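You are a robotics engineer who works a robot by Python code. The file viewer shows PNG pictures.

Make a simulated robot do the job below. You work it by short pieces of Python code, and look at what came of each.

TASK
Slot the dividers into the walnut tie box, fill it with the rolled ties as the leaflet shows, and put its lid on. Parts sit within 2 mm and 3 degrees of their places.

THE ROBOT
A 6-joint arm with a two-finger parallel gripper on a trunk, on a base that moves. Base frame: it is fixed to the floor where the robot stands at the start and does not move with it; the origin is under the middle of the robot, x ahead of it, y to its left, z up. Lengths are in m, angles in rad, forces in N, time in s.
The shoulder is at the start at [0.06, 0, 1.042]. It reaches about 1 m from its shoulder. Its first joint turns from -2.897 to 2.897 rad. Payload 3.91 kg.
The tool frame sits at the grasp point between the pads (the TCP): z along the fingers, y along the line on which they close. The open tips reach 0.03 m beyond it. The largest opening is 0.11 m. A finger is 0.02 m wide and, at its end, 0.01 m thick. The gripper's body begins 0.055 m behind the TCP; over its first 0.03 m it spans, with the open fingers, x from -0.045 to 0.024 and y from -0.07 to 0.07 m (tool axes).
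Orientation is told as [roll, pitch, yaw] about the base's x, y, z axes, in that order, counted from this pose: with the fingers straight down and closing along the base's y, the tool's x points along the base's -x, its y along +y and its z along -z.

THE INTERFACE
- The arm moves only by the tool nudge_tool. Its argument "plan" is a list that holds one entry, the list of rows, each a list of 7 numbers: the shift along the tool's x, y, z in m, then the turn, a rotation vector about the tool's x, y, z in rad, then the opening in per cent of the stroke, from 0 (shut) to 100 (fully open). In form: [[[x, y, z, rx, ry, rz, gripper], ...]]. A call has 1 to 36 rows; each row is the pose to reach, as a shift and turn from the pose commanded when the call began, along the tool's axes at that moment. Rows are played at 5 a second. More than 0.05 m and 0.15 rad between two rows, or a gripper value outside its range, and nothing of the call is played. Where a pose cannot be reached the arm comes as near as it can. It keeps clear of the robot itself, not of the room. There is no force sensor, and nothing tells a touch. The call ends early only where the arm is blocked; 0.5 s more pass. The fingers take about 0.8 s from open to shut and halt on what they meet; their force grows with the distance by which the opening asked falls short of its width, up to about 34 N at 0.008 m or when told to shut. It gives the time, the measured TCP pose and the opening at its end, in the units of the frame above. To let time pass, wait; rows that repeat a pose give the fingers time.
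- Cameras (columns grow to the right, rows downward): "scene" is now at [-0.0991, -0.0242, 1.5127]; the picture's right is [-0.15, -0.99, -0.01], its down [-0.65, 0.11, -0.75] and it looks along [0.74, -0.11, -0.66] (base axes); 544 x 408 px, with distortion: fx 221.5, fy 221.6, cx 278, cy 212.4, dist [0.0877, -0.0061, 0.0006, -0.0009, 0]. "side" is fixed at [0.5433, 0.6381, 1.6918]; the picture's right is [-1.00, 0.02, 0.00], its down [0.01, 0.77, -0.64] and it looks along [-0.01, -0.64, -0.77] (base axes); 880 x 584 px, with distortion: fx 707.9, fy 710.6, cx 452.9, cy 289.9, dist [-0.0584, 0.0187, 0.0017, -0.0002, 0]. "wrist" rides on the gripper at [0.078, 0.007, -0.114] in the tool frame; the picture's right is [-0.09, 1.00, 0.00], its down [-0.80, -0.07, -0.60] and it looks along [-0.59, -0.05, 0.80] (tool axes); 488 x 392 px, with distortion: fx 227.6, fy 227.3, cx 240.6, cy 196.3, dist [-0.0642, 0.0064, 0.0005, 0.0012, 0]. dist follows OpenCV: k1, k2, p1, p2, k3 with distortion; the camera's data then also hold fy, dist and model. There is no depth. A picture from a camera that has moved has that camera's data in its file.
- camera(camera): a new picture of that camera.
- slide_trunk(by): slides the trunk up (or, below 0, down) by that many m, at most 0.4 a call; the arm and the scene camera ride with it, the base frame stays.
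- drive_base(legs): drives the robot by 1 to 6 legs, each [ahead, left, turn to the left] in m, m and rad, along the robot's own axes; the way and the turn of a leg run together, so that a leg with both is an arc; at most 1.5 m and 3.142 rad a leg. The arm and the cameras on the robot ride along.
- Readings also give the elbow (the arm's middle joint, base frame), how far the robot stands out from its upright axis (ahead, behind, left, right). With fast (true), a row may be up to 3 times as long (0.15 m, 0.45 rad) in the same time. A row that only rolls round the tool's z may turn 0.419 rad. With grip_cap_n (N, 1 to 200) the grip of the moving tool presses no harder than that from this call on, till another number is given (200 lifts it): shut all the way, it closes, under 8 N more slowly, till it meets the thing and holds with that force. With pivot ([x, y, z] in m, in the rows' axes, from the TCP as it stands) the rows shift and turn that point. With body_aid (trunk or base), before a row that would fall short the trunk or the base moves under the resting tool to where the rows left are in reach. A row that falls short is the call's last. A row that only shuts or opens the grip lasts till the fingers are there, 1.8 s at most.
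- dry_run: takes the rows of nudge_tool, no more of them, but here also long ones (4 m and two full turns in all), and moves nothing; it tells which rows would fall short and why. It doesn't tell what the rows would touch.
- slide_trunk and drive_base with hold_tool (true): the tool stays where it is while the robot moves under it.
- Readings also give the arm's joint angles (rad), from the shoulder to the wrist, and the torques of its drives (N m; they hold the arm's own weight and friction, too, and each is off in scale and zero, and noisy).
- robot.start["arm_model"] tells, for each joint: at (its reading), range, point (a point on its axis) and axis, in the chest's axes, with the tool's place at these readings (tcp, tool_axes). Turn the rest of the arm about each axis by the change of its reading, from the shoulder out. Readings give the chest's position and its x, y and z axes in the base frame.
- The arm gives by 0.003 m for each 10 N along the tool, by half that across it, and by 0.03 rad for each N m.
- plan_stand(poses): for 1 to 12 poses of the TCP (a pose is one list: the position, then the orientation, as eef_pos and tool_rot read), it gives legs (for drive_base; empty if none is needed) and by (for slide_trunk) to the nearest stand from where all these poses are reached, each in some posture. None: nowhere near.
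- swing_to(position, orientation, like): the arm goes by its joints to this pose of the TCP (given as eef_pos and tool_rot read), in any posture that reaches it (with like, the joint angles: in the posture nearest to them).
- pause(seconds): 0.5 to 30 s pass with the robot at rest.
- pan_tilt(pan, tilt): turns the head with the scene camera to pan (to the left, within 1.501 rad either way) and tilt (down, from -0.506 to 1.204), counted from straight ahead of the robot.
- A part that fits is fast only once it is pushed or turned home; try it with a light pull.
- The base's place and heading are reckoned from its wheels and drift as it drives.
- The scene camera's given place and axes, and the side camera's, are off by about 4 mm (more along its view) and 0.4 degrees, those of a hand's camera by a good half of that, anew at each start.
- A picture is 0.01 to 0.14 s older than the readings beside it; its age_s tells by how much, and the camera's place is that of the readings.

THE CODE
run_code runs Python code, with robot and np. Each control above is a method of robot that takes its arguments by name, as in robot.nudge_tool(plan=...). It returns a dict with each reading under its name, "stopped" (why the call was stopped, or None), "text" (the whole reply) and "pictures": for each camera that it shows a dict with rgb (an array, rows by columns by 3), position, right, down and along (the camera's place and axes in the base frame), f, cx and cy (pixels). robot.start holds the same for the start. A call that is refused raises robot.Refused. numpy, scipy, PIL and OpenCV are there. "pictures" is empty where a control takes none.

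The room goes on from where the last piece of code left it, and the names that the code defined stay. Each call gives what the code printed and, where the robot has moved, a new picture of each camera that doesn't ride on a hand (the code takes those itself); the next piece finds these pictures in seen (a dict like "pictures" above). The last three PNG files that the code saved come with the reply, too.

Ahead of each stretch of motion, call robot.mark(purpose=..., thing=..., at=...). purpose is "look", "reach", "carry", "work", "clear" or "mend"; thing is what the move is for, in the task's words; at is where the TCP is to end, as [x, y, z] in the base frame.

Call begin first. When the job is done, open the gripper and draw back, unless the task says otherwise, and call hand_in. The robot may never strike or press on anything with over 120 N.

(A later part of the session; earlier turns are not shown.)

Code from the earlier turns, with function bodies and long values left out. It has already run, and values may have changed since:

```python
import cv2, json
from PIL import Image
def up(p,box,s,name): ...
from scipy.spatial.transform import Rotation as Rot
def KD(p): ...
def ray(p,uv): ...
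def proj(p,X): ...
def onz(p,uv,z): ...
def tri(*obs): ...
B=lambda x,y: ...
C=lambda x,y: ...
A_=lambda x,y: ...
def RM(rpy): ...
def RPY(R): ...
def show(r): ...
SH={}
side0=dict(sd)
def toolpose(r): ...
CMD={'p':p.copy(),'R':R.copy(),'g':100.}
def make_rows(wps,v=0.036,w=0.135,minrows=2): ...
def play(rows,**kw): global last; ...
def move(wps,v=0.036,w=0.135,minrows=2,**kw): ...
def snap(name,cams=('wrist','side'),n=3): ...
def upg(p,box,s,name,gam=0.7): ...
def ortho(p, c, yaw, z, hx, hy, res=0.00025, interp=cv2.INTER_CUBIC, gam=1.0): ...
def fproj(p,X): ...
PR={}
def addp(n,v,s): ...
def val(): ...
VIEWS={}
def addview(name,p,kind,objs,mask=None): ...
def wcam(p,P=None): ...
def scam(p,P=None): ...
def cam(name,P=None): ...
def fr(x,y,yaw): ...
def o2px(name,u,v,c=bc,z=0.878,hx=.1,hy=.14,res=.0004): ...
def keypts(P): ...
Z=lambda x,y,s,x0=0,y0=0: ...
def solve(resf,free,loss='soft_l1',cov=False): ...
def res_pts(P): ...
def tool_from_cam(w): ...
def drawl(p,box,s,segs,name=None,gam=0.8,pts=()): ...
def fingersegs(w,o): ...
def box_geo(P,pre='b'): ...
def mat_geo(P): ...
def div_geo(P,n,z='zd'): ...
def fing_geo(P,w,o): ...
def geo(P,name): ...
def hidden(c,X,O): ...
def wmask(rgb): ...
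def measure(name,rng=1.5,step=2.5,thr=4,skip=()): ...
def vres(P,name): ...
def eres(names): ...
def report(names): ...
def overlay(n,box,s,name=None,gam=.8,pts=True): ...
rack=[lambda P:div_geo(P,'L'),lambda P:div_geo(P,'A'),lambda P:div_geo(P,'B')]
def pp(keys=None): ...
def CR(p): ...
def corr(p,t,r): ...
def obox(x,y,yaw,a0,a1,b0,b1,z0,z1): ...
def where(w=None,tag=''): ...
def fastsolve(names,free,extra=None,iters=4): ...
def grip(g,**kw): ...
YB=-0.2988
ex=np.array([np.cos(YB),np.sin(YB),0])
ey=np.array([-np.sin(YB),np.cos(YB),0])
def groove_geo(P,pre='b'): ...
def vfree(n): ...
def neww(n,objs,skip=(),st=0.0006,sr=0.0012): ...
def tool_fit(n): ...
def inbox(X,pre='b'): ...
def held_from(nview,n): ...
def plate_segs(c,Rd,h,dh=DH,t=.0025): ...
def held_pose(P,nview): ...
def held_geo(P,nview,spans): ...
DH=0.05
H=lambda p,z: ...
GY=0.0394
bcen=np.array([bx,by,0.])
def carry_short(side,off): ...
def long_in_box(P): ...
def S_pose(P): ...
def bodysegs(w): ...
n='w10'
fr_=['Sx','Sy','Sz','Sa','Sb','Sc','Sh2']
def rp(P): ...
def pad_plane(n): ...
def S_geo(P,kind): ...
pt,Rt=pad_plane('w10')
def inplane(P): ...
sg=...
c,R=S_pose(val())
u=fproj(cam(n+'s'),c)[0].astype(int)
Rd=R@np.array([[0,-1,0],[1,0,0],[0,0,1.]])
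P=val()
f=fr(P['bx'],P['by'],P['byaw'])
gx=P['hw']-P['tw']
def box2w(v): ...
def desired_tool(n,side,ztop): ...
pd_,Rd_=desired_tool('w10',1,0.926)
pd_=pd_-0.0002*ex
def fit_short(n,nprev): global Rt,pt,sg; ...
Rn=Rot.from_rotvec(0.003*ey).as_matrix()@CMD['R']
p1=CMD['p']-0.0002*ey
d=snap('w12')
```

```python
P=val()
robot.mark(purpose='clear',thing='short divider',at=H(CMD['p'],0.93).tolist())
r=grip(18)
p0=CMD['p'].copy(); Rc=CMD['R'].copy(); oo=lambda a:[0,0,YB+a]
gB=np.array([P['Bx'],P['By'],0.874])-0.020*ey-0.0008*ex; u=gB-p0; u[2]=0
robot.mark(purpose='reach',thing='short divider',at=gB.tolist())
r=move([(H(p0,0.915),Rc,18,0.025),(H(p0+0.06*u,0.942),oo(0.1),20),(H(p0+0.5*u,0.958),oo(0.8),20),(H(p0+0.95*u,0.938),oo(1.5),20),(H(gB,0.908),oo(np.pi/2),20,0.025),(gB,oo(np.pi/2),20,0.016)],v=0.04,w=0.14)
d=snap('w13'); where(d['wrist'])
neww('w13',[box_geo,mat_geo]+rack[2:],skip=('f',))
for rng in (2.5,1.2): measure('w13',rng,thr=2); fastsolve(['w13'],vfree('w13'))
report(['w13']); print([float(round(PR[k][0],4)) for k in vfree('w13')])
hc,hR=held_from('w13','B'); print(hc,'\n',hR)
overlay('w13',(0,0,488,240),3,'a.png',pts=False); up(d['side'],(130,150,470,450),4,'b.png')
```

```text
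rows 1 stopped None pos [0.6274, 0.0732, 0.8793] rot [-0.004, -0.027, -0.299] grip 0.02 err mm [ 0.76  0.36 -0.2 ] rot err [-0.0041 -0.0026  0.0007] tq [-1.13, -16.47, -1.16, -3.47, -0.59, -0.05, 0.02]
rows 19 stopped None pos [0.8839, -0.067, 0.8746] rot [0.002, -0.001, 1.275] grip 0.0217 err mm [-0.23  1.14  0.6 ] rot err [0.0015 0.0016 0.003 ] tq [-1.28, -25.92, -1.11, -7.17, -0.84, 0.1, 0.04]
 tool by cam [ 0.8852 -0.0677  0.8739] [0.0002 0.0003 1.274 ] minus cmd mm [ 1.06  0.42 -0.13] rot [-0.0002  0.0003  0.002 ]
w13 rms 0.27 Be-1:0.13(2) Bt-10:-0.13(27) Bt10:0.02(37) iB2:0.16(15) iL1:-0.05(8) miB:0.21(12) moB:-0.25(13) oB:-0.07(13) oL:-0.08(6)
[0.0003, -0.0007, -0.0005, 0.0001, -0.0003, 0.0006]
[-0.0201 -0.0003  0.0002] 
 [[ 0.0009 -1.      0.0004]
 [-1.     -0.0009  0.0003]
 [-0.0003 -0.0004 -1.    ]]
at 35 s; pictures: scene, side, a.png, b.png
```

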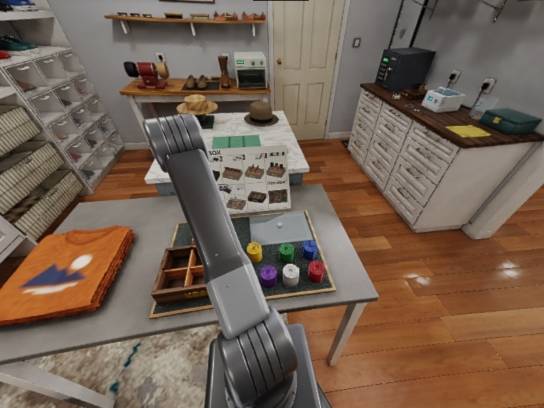

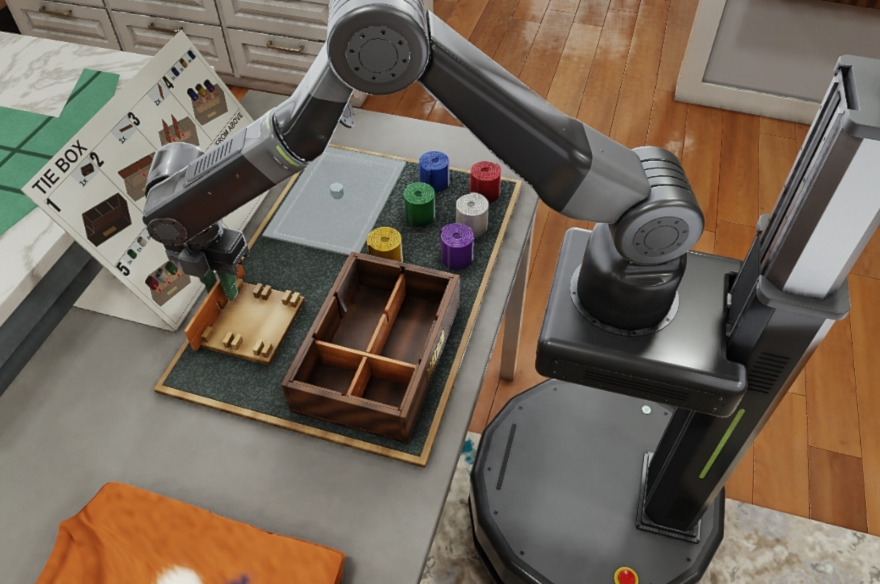

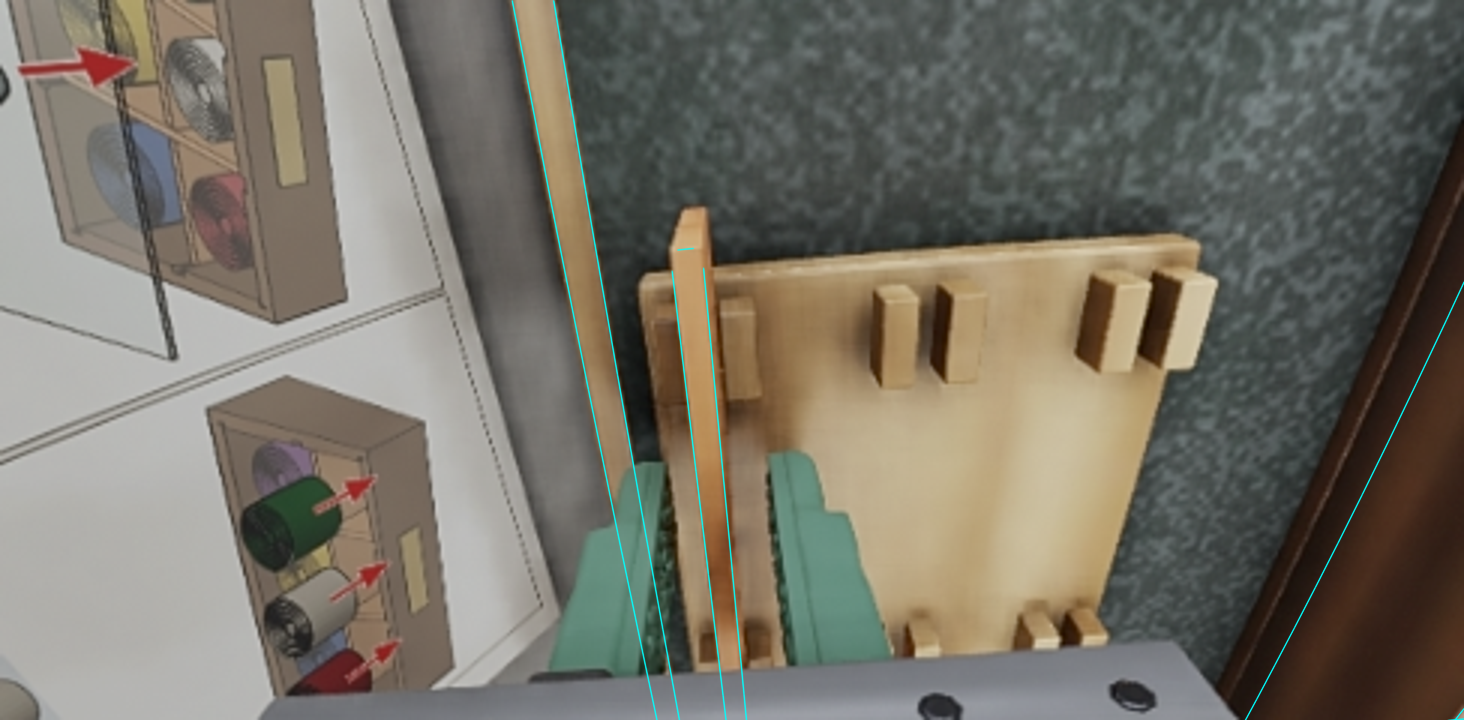

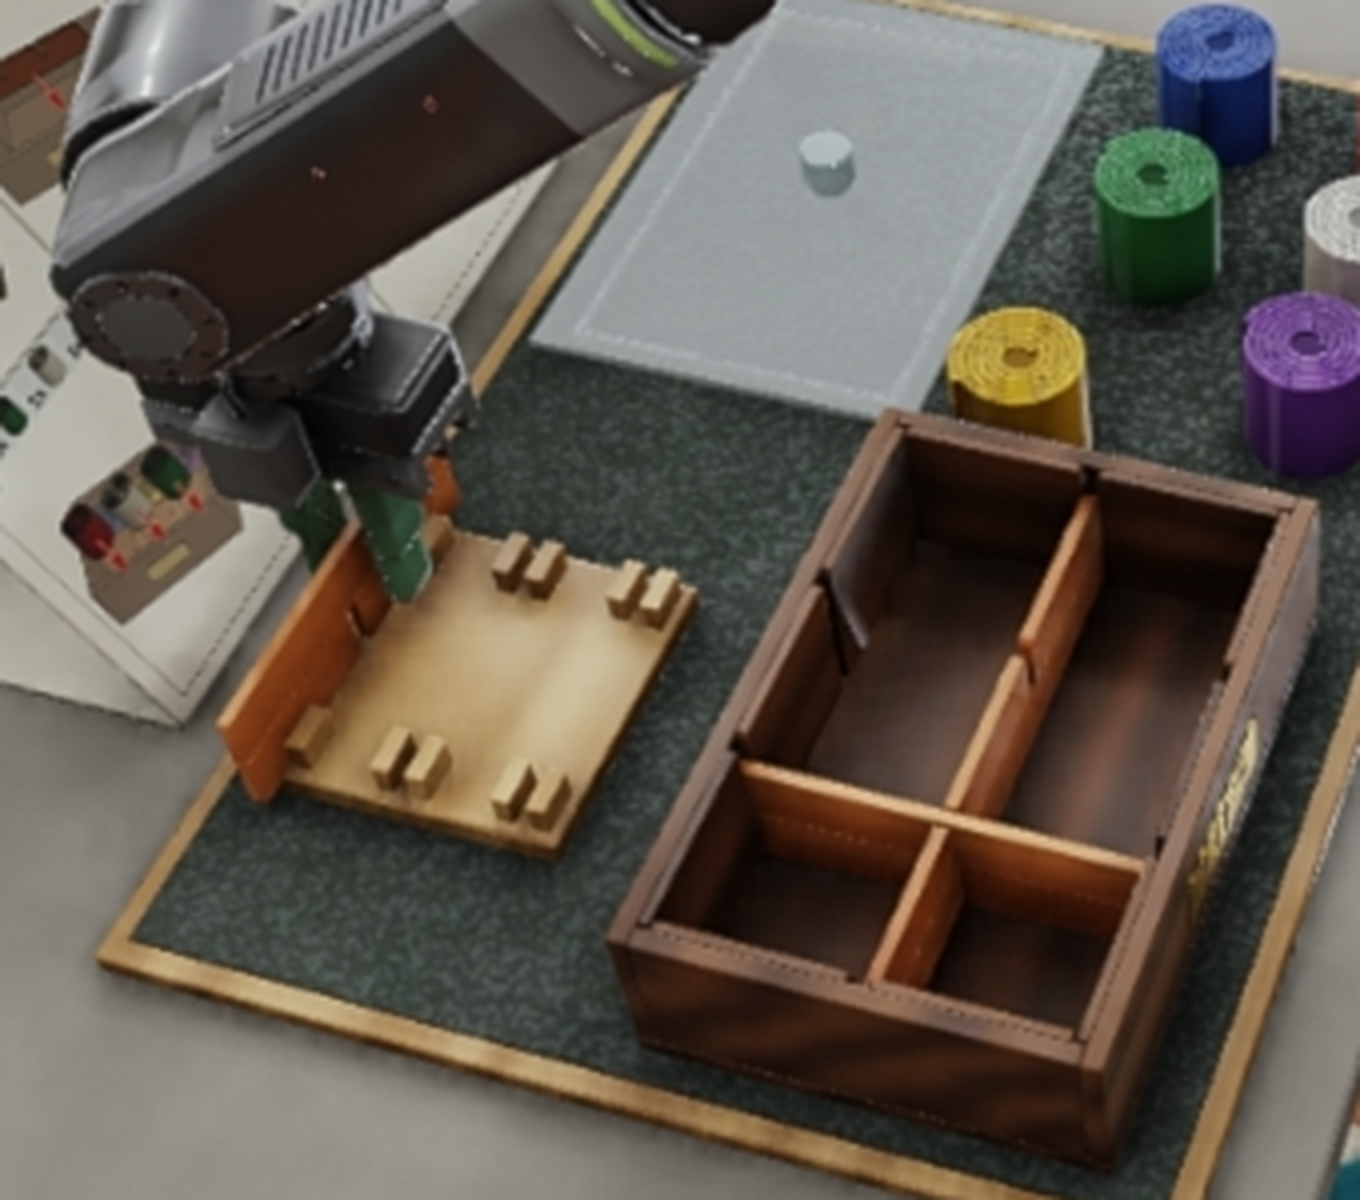

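```python
r=play([[0,0,0,0,0,0,0],[0,0,0,0,0,0,0]]); d=snap('w14'); where(d['wrist'])
assert 0.003<r['grip_width']<0.006
p0=CMD['p'].copy(); tgt=H(bcen-0.0201*ex-GY*ey,0.953); u=tgt-p0; u[2]=0
robot.mark(purpose='carry',thing='short divider',at=H(tgt,0.871).tolist())
r=move([(H(p0,0.905),oo(np.pi/2),0,0.014),(H(p0+0.02*u,0.95),oo(np.pi/2-0.03),0),(H(p0+0.5*u,0.985),oo(0.75),0),(H(p0+0.975*u,0.970),oo(0.05),0),(tgt,oo(0),0,0.009)],v=0.034,w=0.14)
d=snap('w15'); where(d['wrist'])
a=drawl(wcam(SH['w14']['wrist']),(205,40,260,220),6,[]); b=drawl(wcam(d['wrist']),(205,40,260,220),6,[]); Image.fromarray(np.hstack([a,b])).save('a.png')
up(d['wrist'],(0,0,488,240),3,'b.png'); up(d['side'],(290,200,490,450),5,'c.png')
```

```text
rows 2 stopped None pos [0.8837, -0.0671, 0.8749] rot [0.002, 0.001, 1.275] grip 0.0045 err mm [-0.43  1.04  0.9 ] rot err [-0.0004  0.0022  0.003 ] tq [-1.19, -25.61, -1.26, -6.81, -0.86, 0.01, 0.01]
 tool by cam [ 0.885  -0.0679  0.8742] [0.001  0.001  1.2739] minus cmd mm [0.86 0.28 0.22] rot [-0.0006  0.0013  0.0019]
rows 21 stopped None pos [0.6073, -0.0032, 0.9528] rot [0.001, 0.001, -0.293] grip 0.0045 err mm [ 0.71  0.03 -0.2 ] rot err [0.0012 0.0007 0.0058] tq [-1.19, -12.65, -0.87, -5.32, -0.76, -0.04, 0.02]
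 tool by cam [ 0.6073 -0.0025  0.9517] [-0.0002  0.0007 -0.2933] minus cmd mm [ 0.75  0.75 -1.35] rot [-0.      0.0007  0.0055]
at 41 s; pictures: scene, side, a.png, b.png, c.png
```

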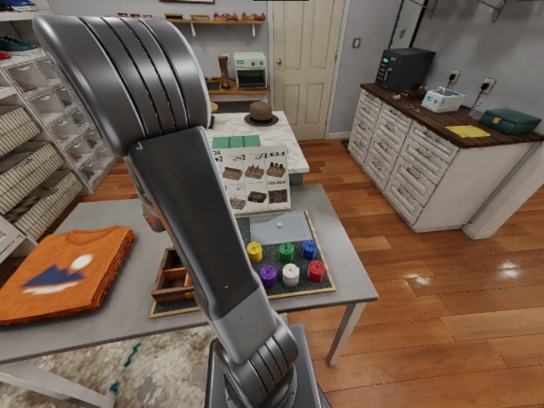

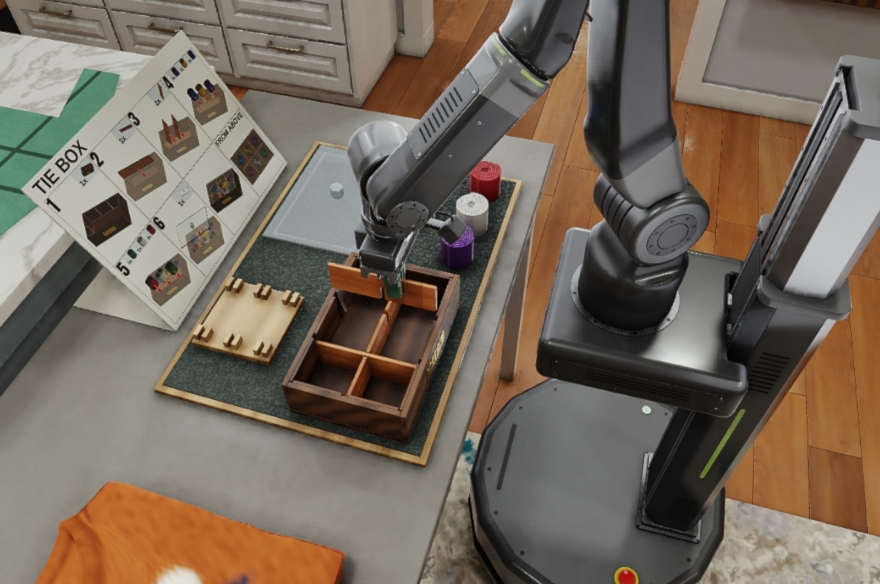

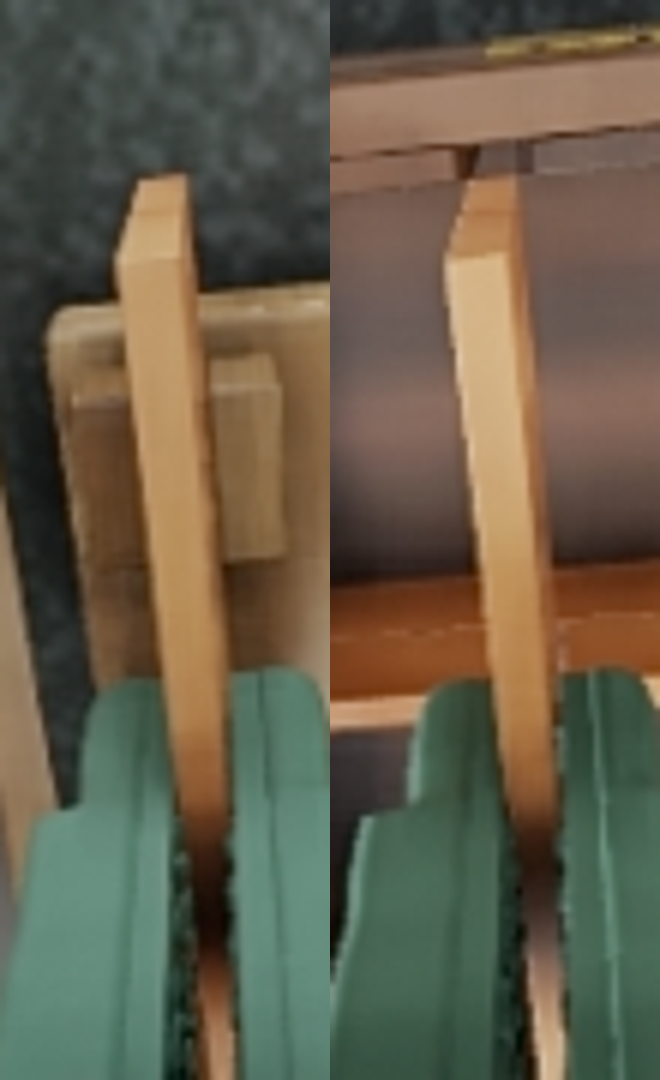

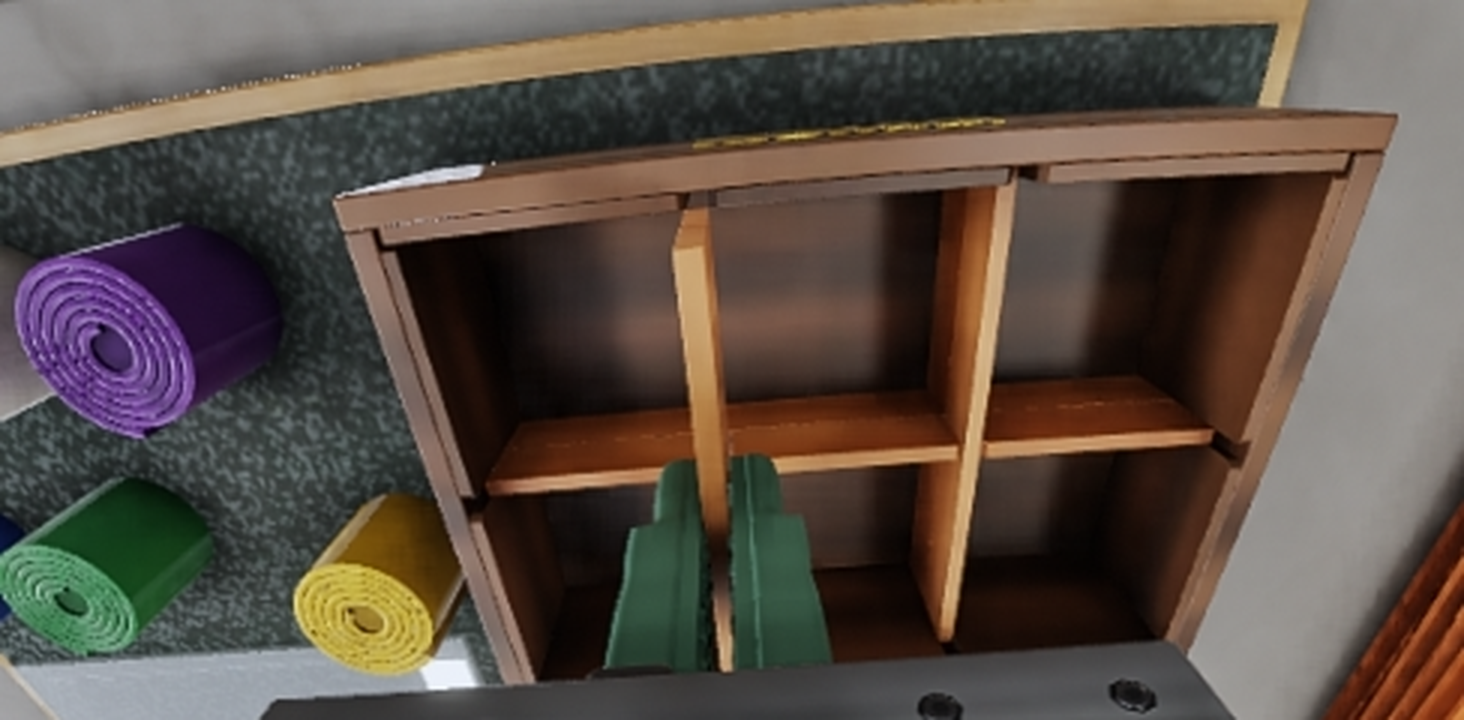

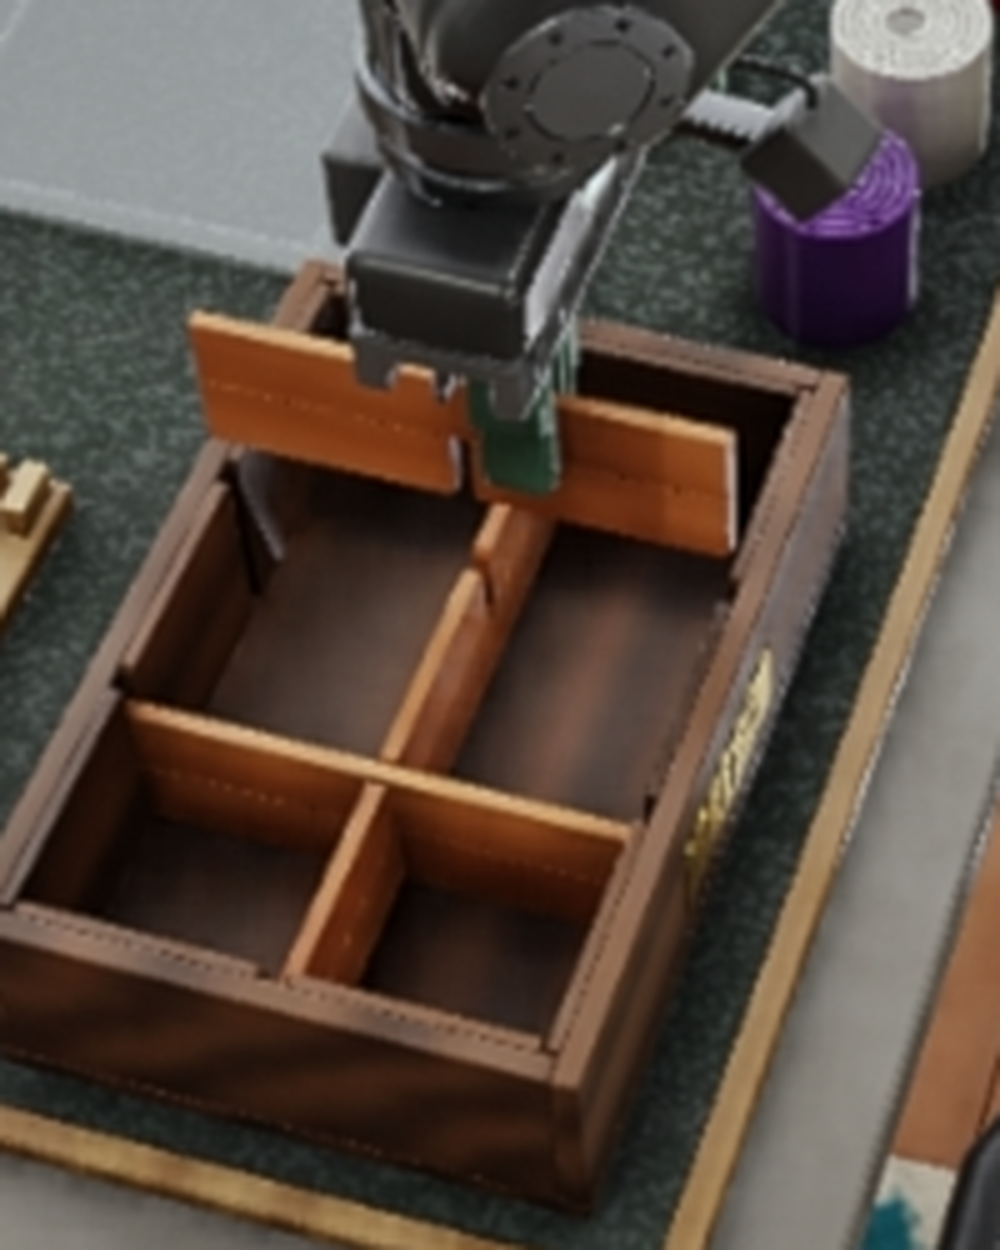

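```python
neww('w14',[box_geo,mat_geo],skip=('f',))
for k in vfree('w14'): PR[k][0]=PR[k.replace('w14','w13')][0]
P=val(); cb=inbox([P['Bx'],P['By'],P['zd']])
for k,v in zip(('Sx','Sy','Sz','Sa','Sb','Sc'),np.r_[cb,0,0,np.pi/2]): PR[k][0]=v
PR['Sh2'][0]=0.0795
fit_short('w15','w14')
```

```text
view corr [-0.0003, 0.0004, -0.0005, -0.0007, -0.0003, 0.0008] rms 0.26767317844005484
long divider in box [  0.0765  -0.0564 869.9238] 0.0003492813373336956
predicted [  0.6401 -39.2198 951.8354] [-0.0012 -0.0011  0.0034]
w15h rms 0.19 Se:-0.13(2) Sm:-0.01(2) St-1:0.10(27) St1:-0.11(27)
w15s rms 0.18 Sb:0.14(3) Sbb:0.04(16) Sbf:0.08(12) Sf:0.65(3) Stb:-0.12(8) Stb2:0.07(8) Stf:-0.06(10) Stf2:0.09(10)
Sx=0.0004(0.1) Sy=-0.0388(0.1) Sz=0.9522(0.2) Sa=0.0000(2.3) Sb=0.0009(3.1) Sc=0.0040(1.5)
end 1 bottom [ 79.3717 -38.4491 902.1232]
end -1 bottom [-78.627  -39.0742 902.2701]
notch [  0.3723 -38.7617 902.1967]
at 41 s; pictures: a.png, b.png
```

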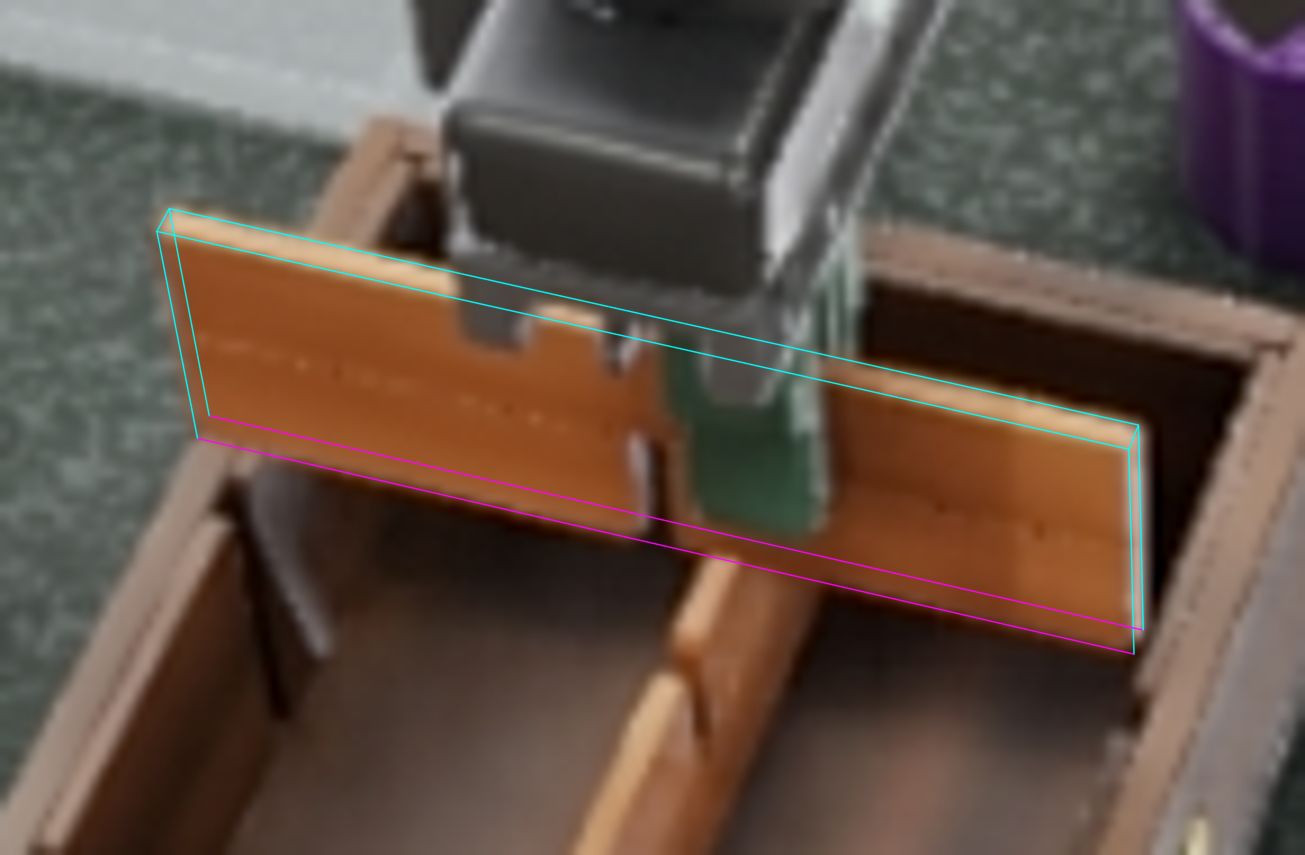

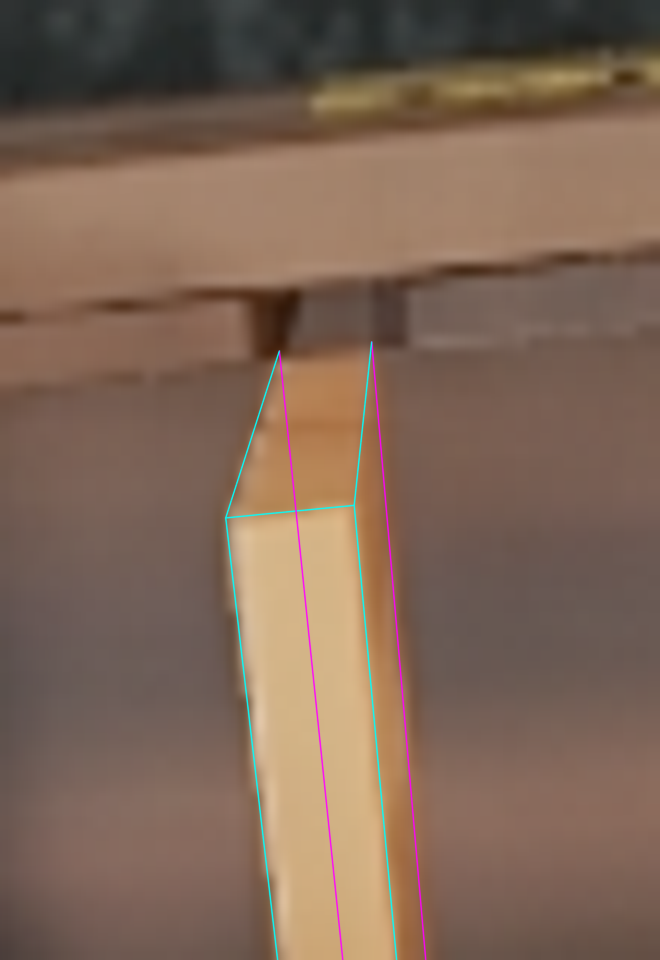

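```python
p1=CMD['p']-0.0004*ex-0.0005*ey; o=oo(-0.003)
r=move([(H(p1,0.940),o,0,0.009),(H(p1,0.926),o,0,0.007)])
p,R=where()
assert abs(p[2]-CMD['p'][2])<0.002 and r['joint torques'][3]<-4.2
r=move([(H(p1,0.912),o,0,0.007),(H(p1,0.877),o,0,0.013),(H(p1,0.8665),o,0,0.006)])
d=snap('w16'); where(d['wrist'])
fit_short('w16','w15')
up(d['wrist'],(0,0,488,240),3,'b.png')
```

```text
rows 5 stopped None pos [0.6083, -0.0036, 0.9266] rot [0.001, -0.001, -0.301] grip 0.0045 err mm [ 2.24 -0.01  0.6 ] rot err [ 0.0007 -0.0013  0.0008] tq [-0.92, -12.53, -1.21, -4.13, -0.64, 0.09, 0.13]
 tool by cam [ 0.6055 -0.0022  0.9255] [ 0.0003 -0.0017 -0.2991] minus cmd mm [-0.51  1.37 -0.47] rot [-0.0002 -0.0017  0.0027]
Traceback (most recent call last):
  File "code33", line 5, in <module>
    assert abs(p[2]-CMD['p'][2])<0.002 and r['joint torques'][3]<-4.2
           ^^^^^^^^^^^^^^^^^^^^^^^^^^^^^^^^^^^^^^^^^^^^^^^^^^^^^^^^^^
AssertionError
at 43 s; pictures: scene, side
```

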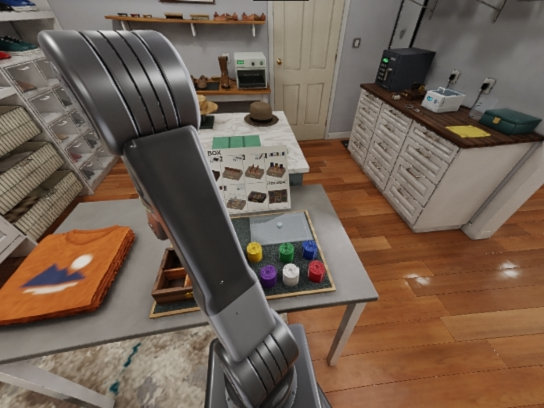

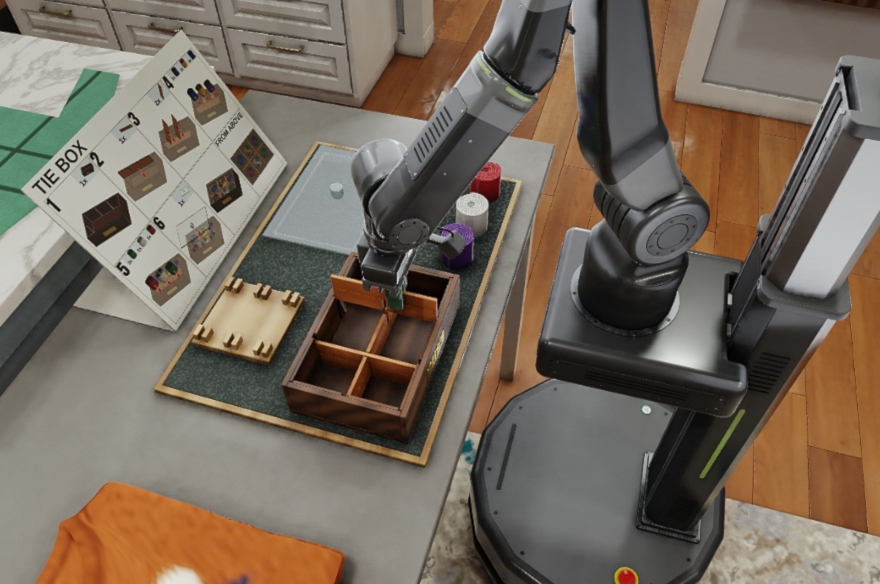

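```python
d=snap('w16'); fit_short('w16','w15')
```

```text
view corr [-0.0007, 0.001, 0.0007, -0.0008, -0.0009, 0.0007] rms 0.28576234308726145
long divider in box [ -0.1783  -0.0566 870.4132] 0.00042852894932782215
predicted [ -0.1871 -39.7123 925.5725] [-0.0001 -0.0015 -0.0021]
w16h rms 0.16 Se:-0.07(2) St-1:0.03(27) St1:-0.05(27)
w16s rms 0.14 Sb:0.28(3) Sbb:0.02(16) Sbf:0.06(12) Sf:0.04(3) Stb:-0.18(8) Stb2:0.08(8) Stf:-0.09(10) Stf2:0.08(10)
Sx=-0.0001(0.1) Sy=-0.0397(0.1) Sz=0.9251(0.2) Sa=0.0001(2.3) Sb=0.0021(3.5) Sc=-0.0018(1.6)
end 1 bottom [ 78.7497 -39.8534 874.9701]
end -1 bottom [-79.2497 -39.5684 875.3056]
notch [ -0.25   -39.7109 875.1378]
at 43 s; pictures: a.png, b.png
```

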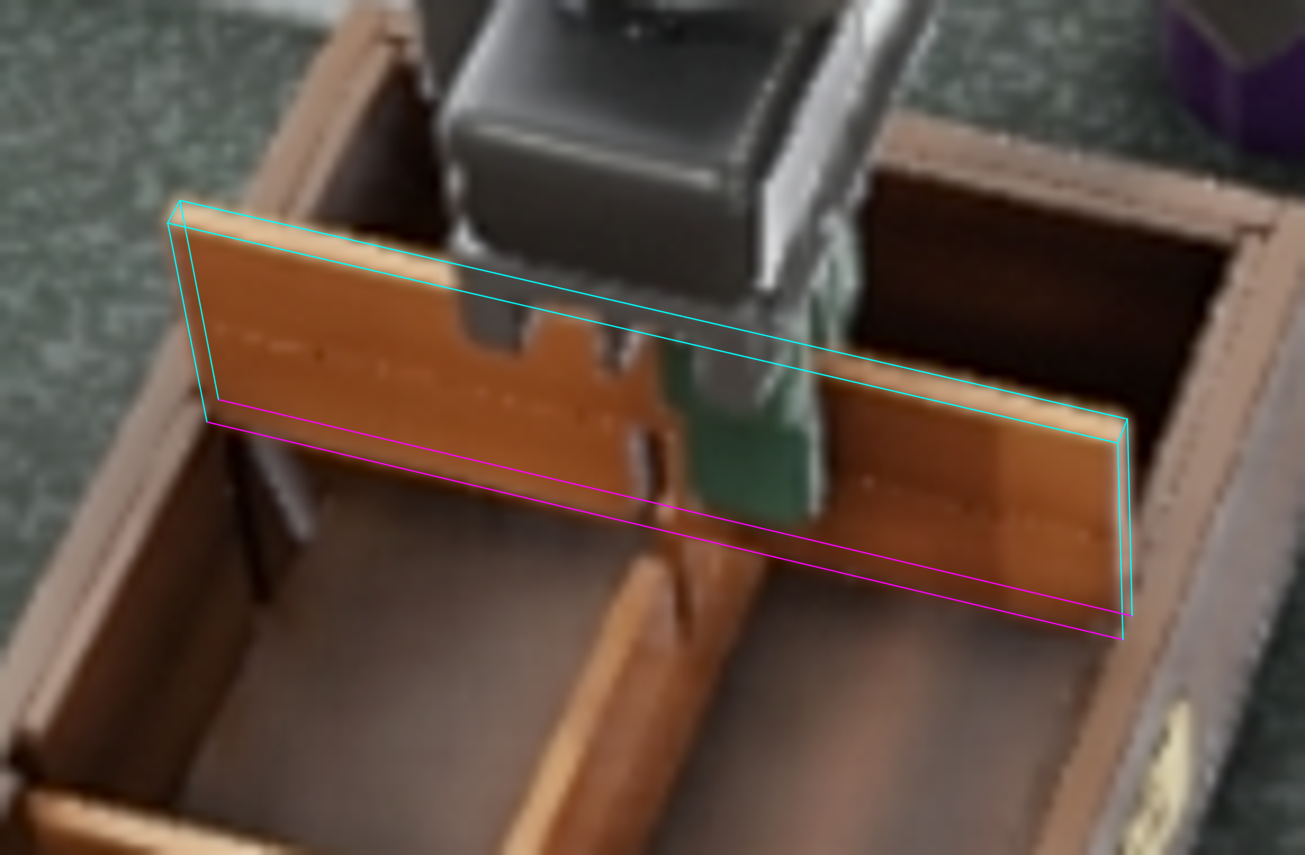

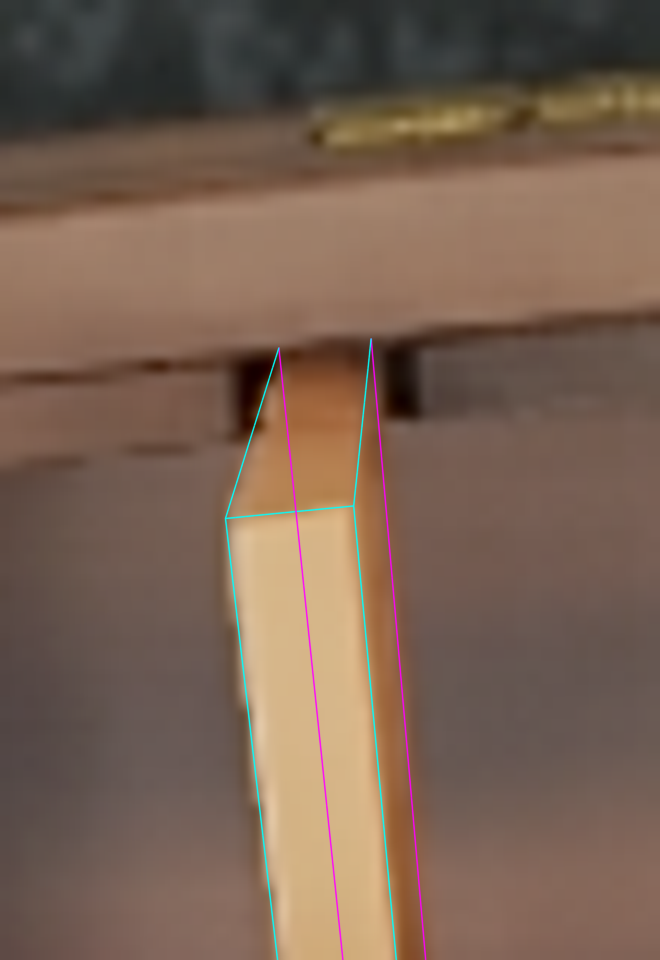

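```python
p1=CMD['p']+0.0001*ey; o=oo(-0.002)
r=move([(H(p1,0.912),o,0,0.007),(H(p1,0.877),o,0,0.013),(H(p1,0.8665),o,0,0.006)])
d=snap('w17'); where(d['wrist'])
fit_short('w17','w16')
up(d['wrist'],(0,0,488,240),3,'b.png')
up(scam(side0),(350,135,520,280),8,'c.png')
```

```text
rows 8 stopped None pos [0.6073, -0.0027, 0.8699] rot [0.001, 0.0, -0.301] grip 0.0045 err mm [1.21 0.79 3.4 ] rot err [ 0.001  -0.0003 -0.0002] tq [-1.87, -9.48, -1.14, -1.1, 0.1, -0.05, 0.07]
 tool by cam [ 0.608  -0.0037  0.8714] [-0.001  -0.0001 -0.3012] minus cmd mm [ 1.87 -0.16  4.91] rot [-0.001   0.0002 -0.0004]
view corr [-0.0003, -0.0014, 0.0003, 0.0001, 0.0003, 0.0001] rms 0.19670390406926447
long divider in box [ -0.1535  -0.0569 870.2722] 0.0006582761649542856
predicted [  0.3724 -39.6269 869.7374] [-0.0006  0.0046 -0.0026]
w17h rms 0.19 St-1:-0.02(27) St1:-0.05(27)
w17s rms 0.12 Sbb:-0.06(12) Sbf:0.12(3) Stb:-0.12(8) Stb2:0.15(8) Stf:-0.08(8) Stf2:0.04(8)
Sx=0.0004(2.0) Sy=-0.0396(0.1) Sz=0.8698(0.3) Sa=-0.0007(2.4) Sb=-0.0020(4.3) Sc=-0.0020(1.6)
end 1 bottom [ 79.4708 -39.7982 819.9237]
end -1 bottom [-78.5286 -39.489  819.6121]
notch [  0.4711 -39.6436 819.7679]
at 44 s; pictures: scene, side, a.png, b.png, c.png
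```

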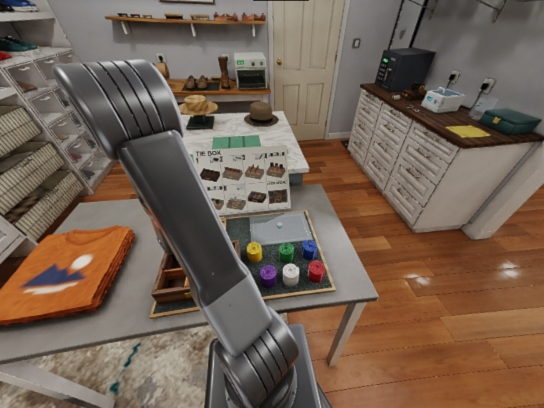

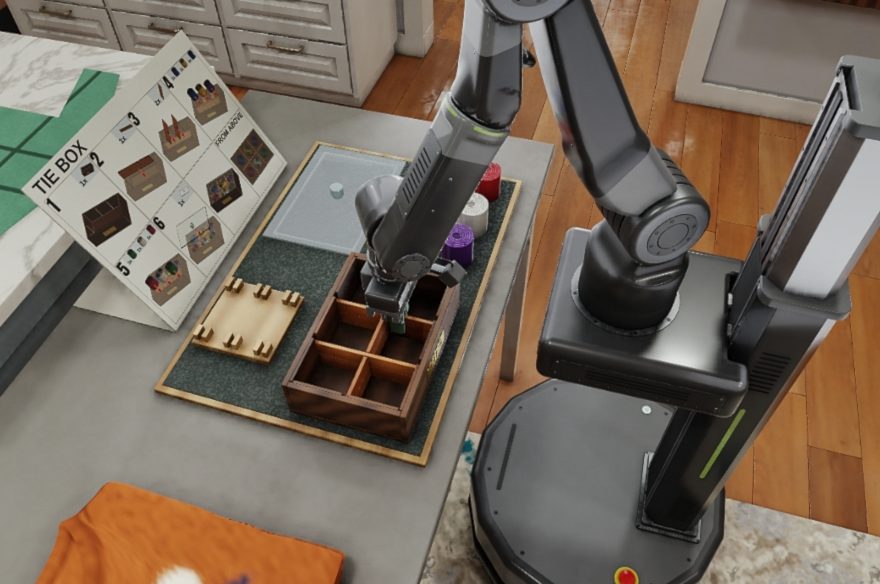

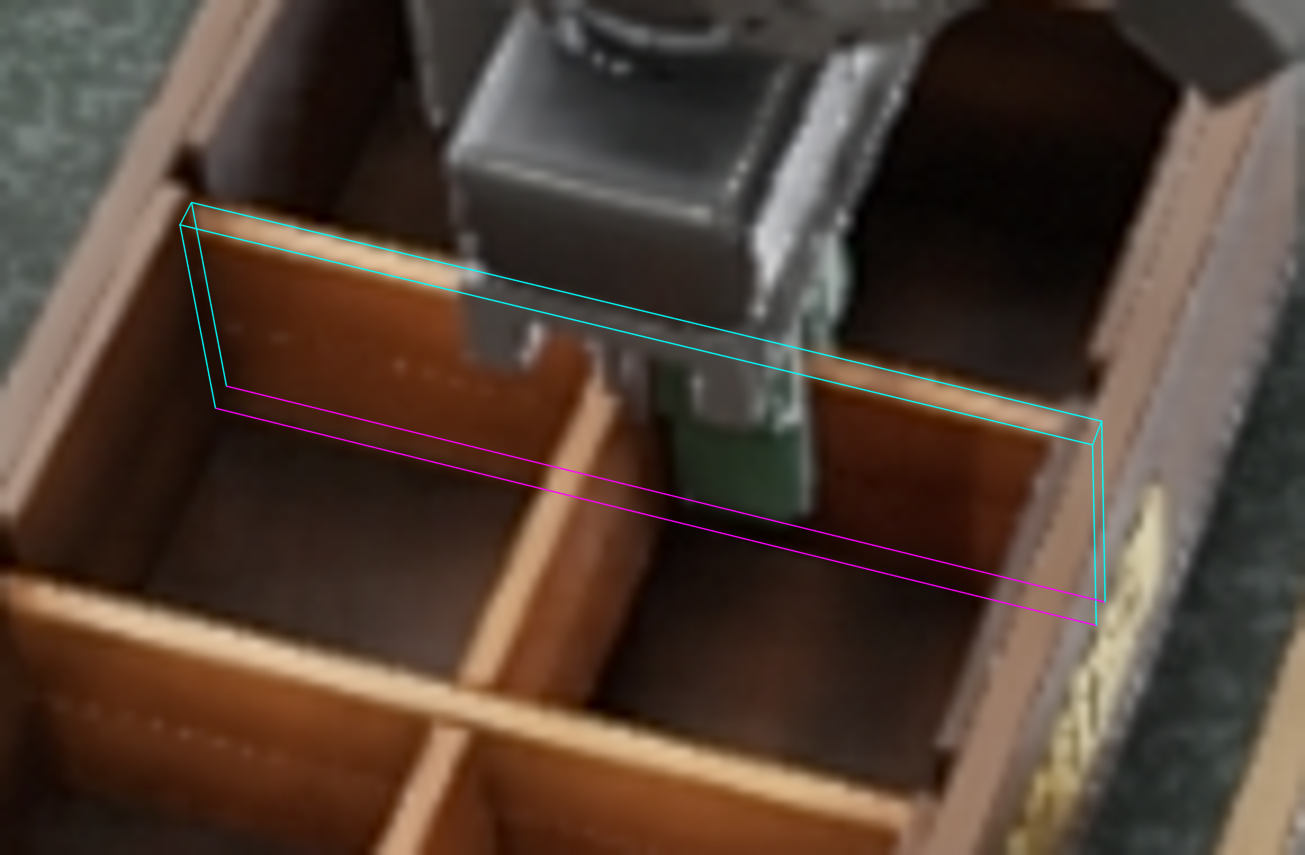

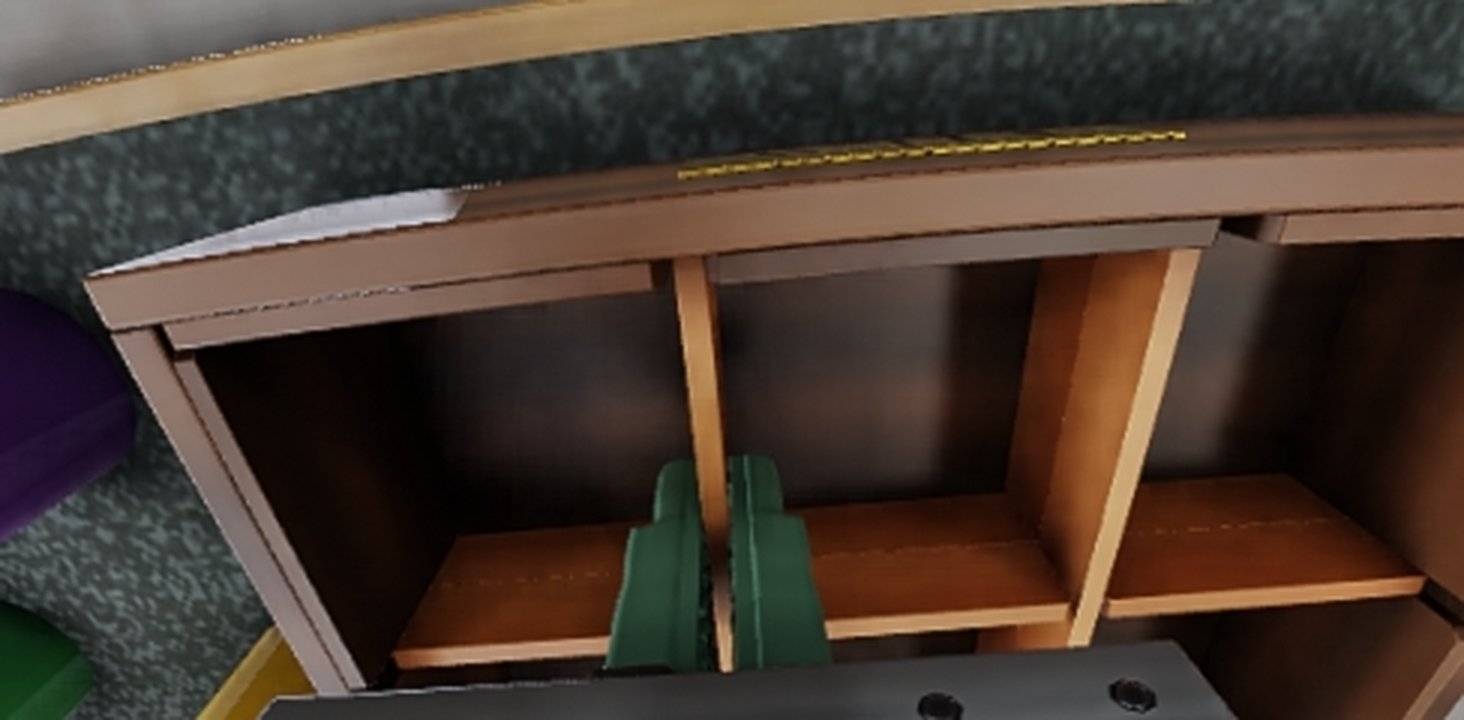

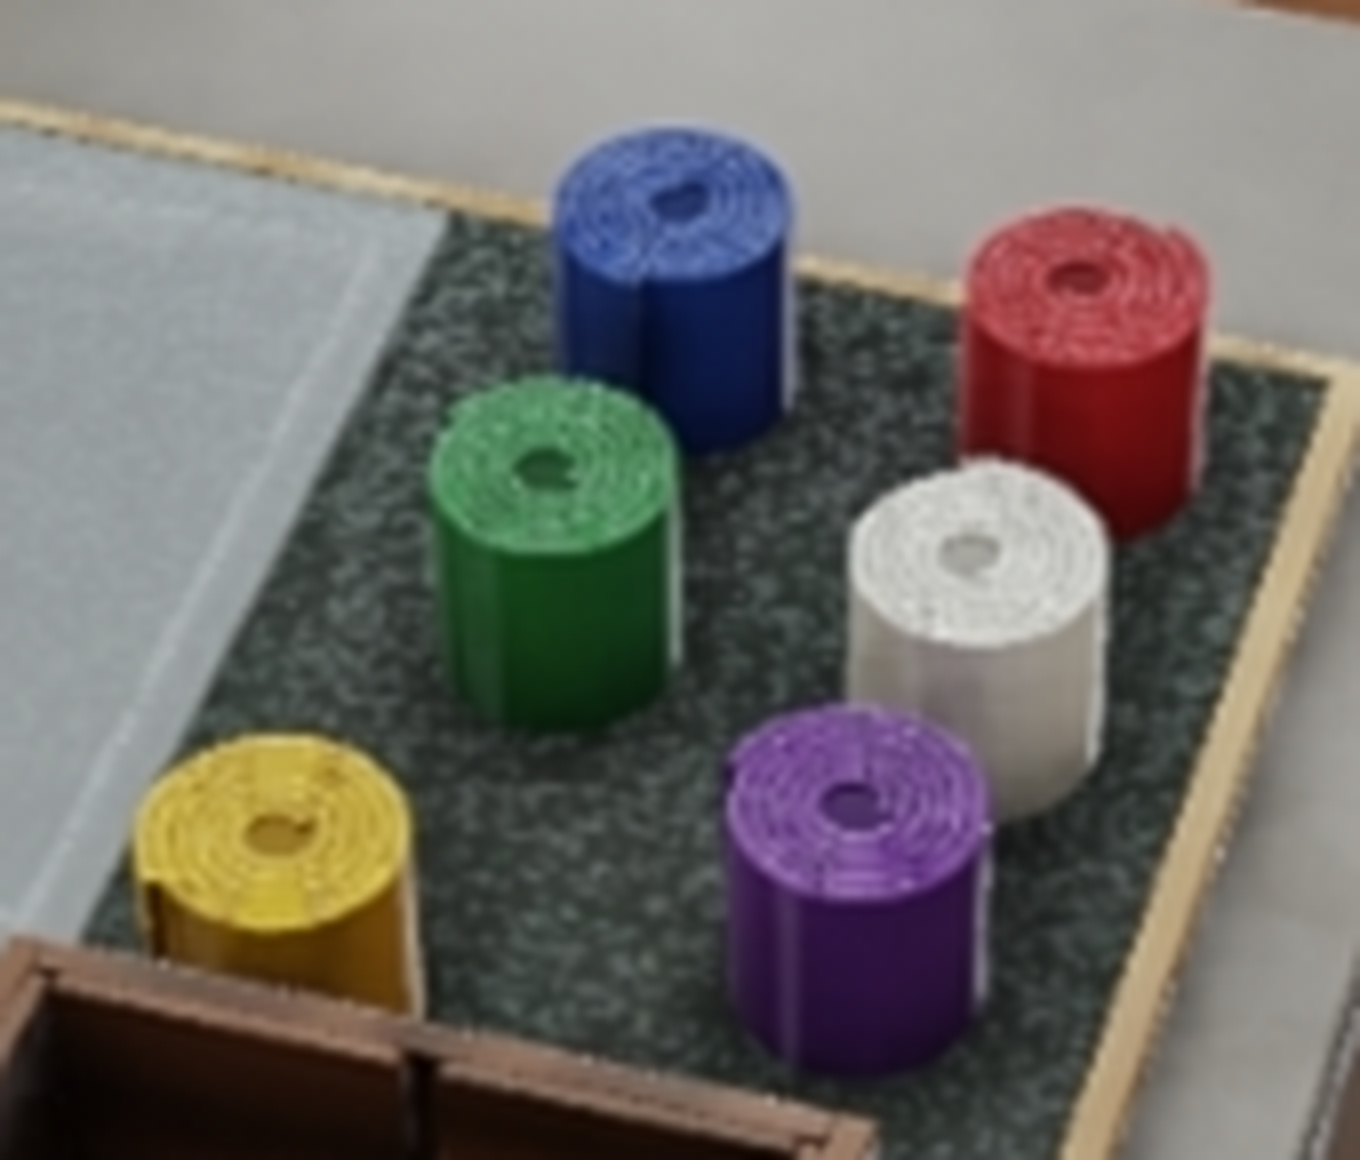

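```python
sv=cam('s0'); T8=lambda x,y:Z(x,y,8,350,135)
tp={'blue':T8(675,204),'red':T8(1085,287),'green':T8(553,465),'white':T8(978,553),'yellow':T8(274,833),'purple':T8(856,803)}
print(tri((sv,T8(279,834)),(cam('w1'),Z(170,324,3)),(cam('w10'),Z(178,645,3)),(cam('w15'),Z(364,620,3))))
print(tri((sv,T8(852,806)),(cam('w15'),Z(112,351,3))))
print(tri((sv,T8(546,469)),(cam('w15'),Z(70,601,3))))
ZT=0.870
TIE={k:onz(sv,v,ZT)[0] for k,v in tp.items()}
for k,v in TIE.items(): print(k,v,inbox(v))
def tile(c,ctr,z,h=.034,res=.0002,rad=.025):
    im=np.ascontiguousarray(ortho(c,ctr,YB,z,h,h,res,gam=.8)); m=int(h/res*16-8)
    cv2.circle(im,(m,m),int(rad/res*16),(0,255,255),1,cv2.LINE_AA,4); cv2.drawMarker(im,(m//16,m//16),(255,0,0),cv2.MARKER_CROSS,14); return im
rows_=[[tile(cam(v),TIE['yellow'],ZT) for v in ('s0','w1','w10','w15')],[tile(cam('s0'),TIE['purple'],ZT),tile(cam('w15'),TIE['purple'],ZT),tile(cam('s0'),TIE['green'],ZT),tile(cam('w15'),TIE['green'],ZT)],[tile(sv,TIE[k],ZT) for k in ('blue','red','white','white')]]
Image.fromarray(np.vstack([np.hstack(r_) for r_ in rows_])).save('a.png')
```

```text
(array([ 0.6351, -0.162 ,  0.865 ]), [array([-0.2,  0.3]), array([-0.4,  0.1]), array([-0.5,  0. ]), array([ 0.4, -0.2])])
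(array([ 0.5183, -0.1719,  0.8618]), [array([-0.1,  0.2]), array([-0.4,  0.1])])
(array([ 0.5827, -0.2752,  0.8613]), [array([ 0., -0.]), array([0., 0.])])
blue [ 0.5549 -0.353   0.87  ] [ 0.0334 -0.3889  0.87  ]
red [ 0.4641 -0.3238  0.87  ] [-0.062  -0.3878  0.87  ]
green [ 0.5808 -0.2668  0.87  ] [ 0.0328 -0.299   0.87  ]
white [ 0.4905 -0.2385  0.87  ] [-0.0618 -0.2985  0.87  ]
yellow [ 0.6353 -0.158   0.87  ] [ 0.0528 -0.1789  0.87  ]
purple [ 0.5176 -0.1652  0.87  ] [-0.0575 -0.2204  0.87  ]
at 44 s; pictures: a.png
```

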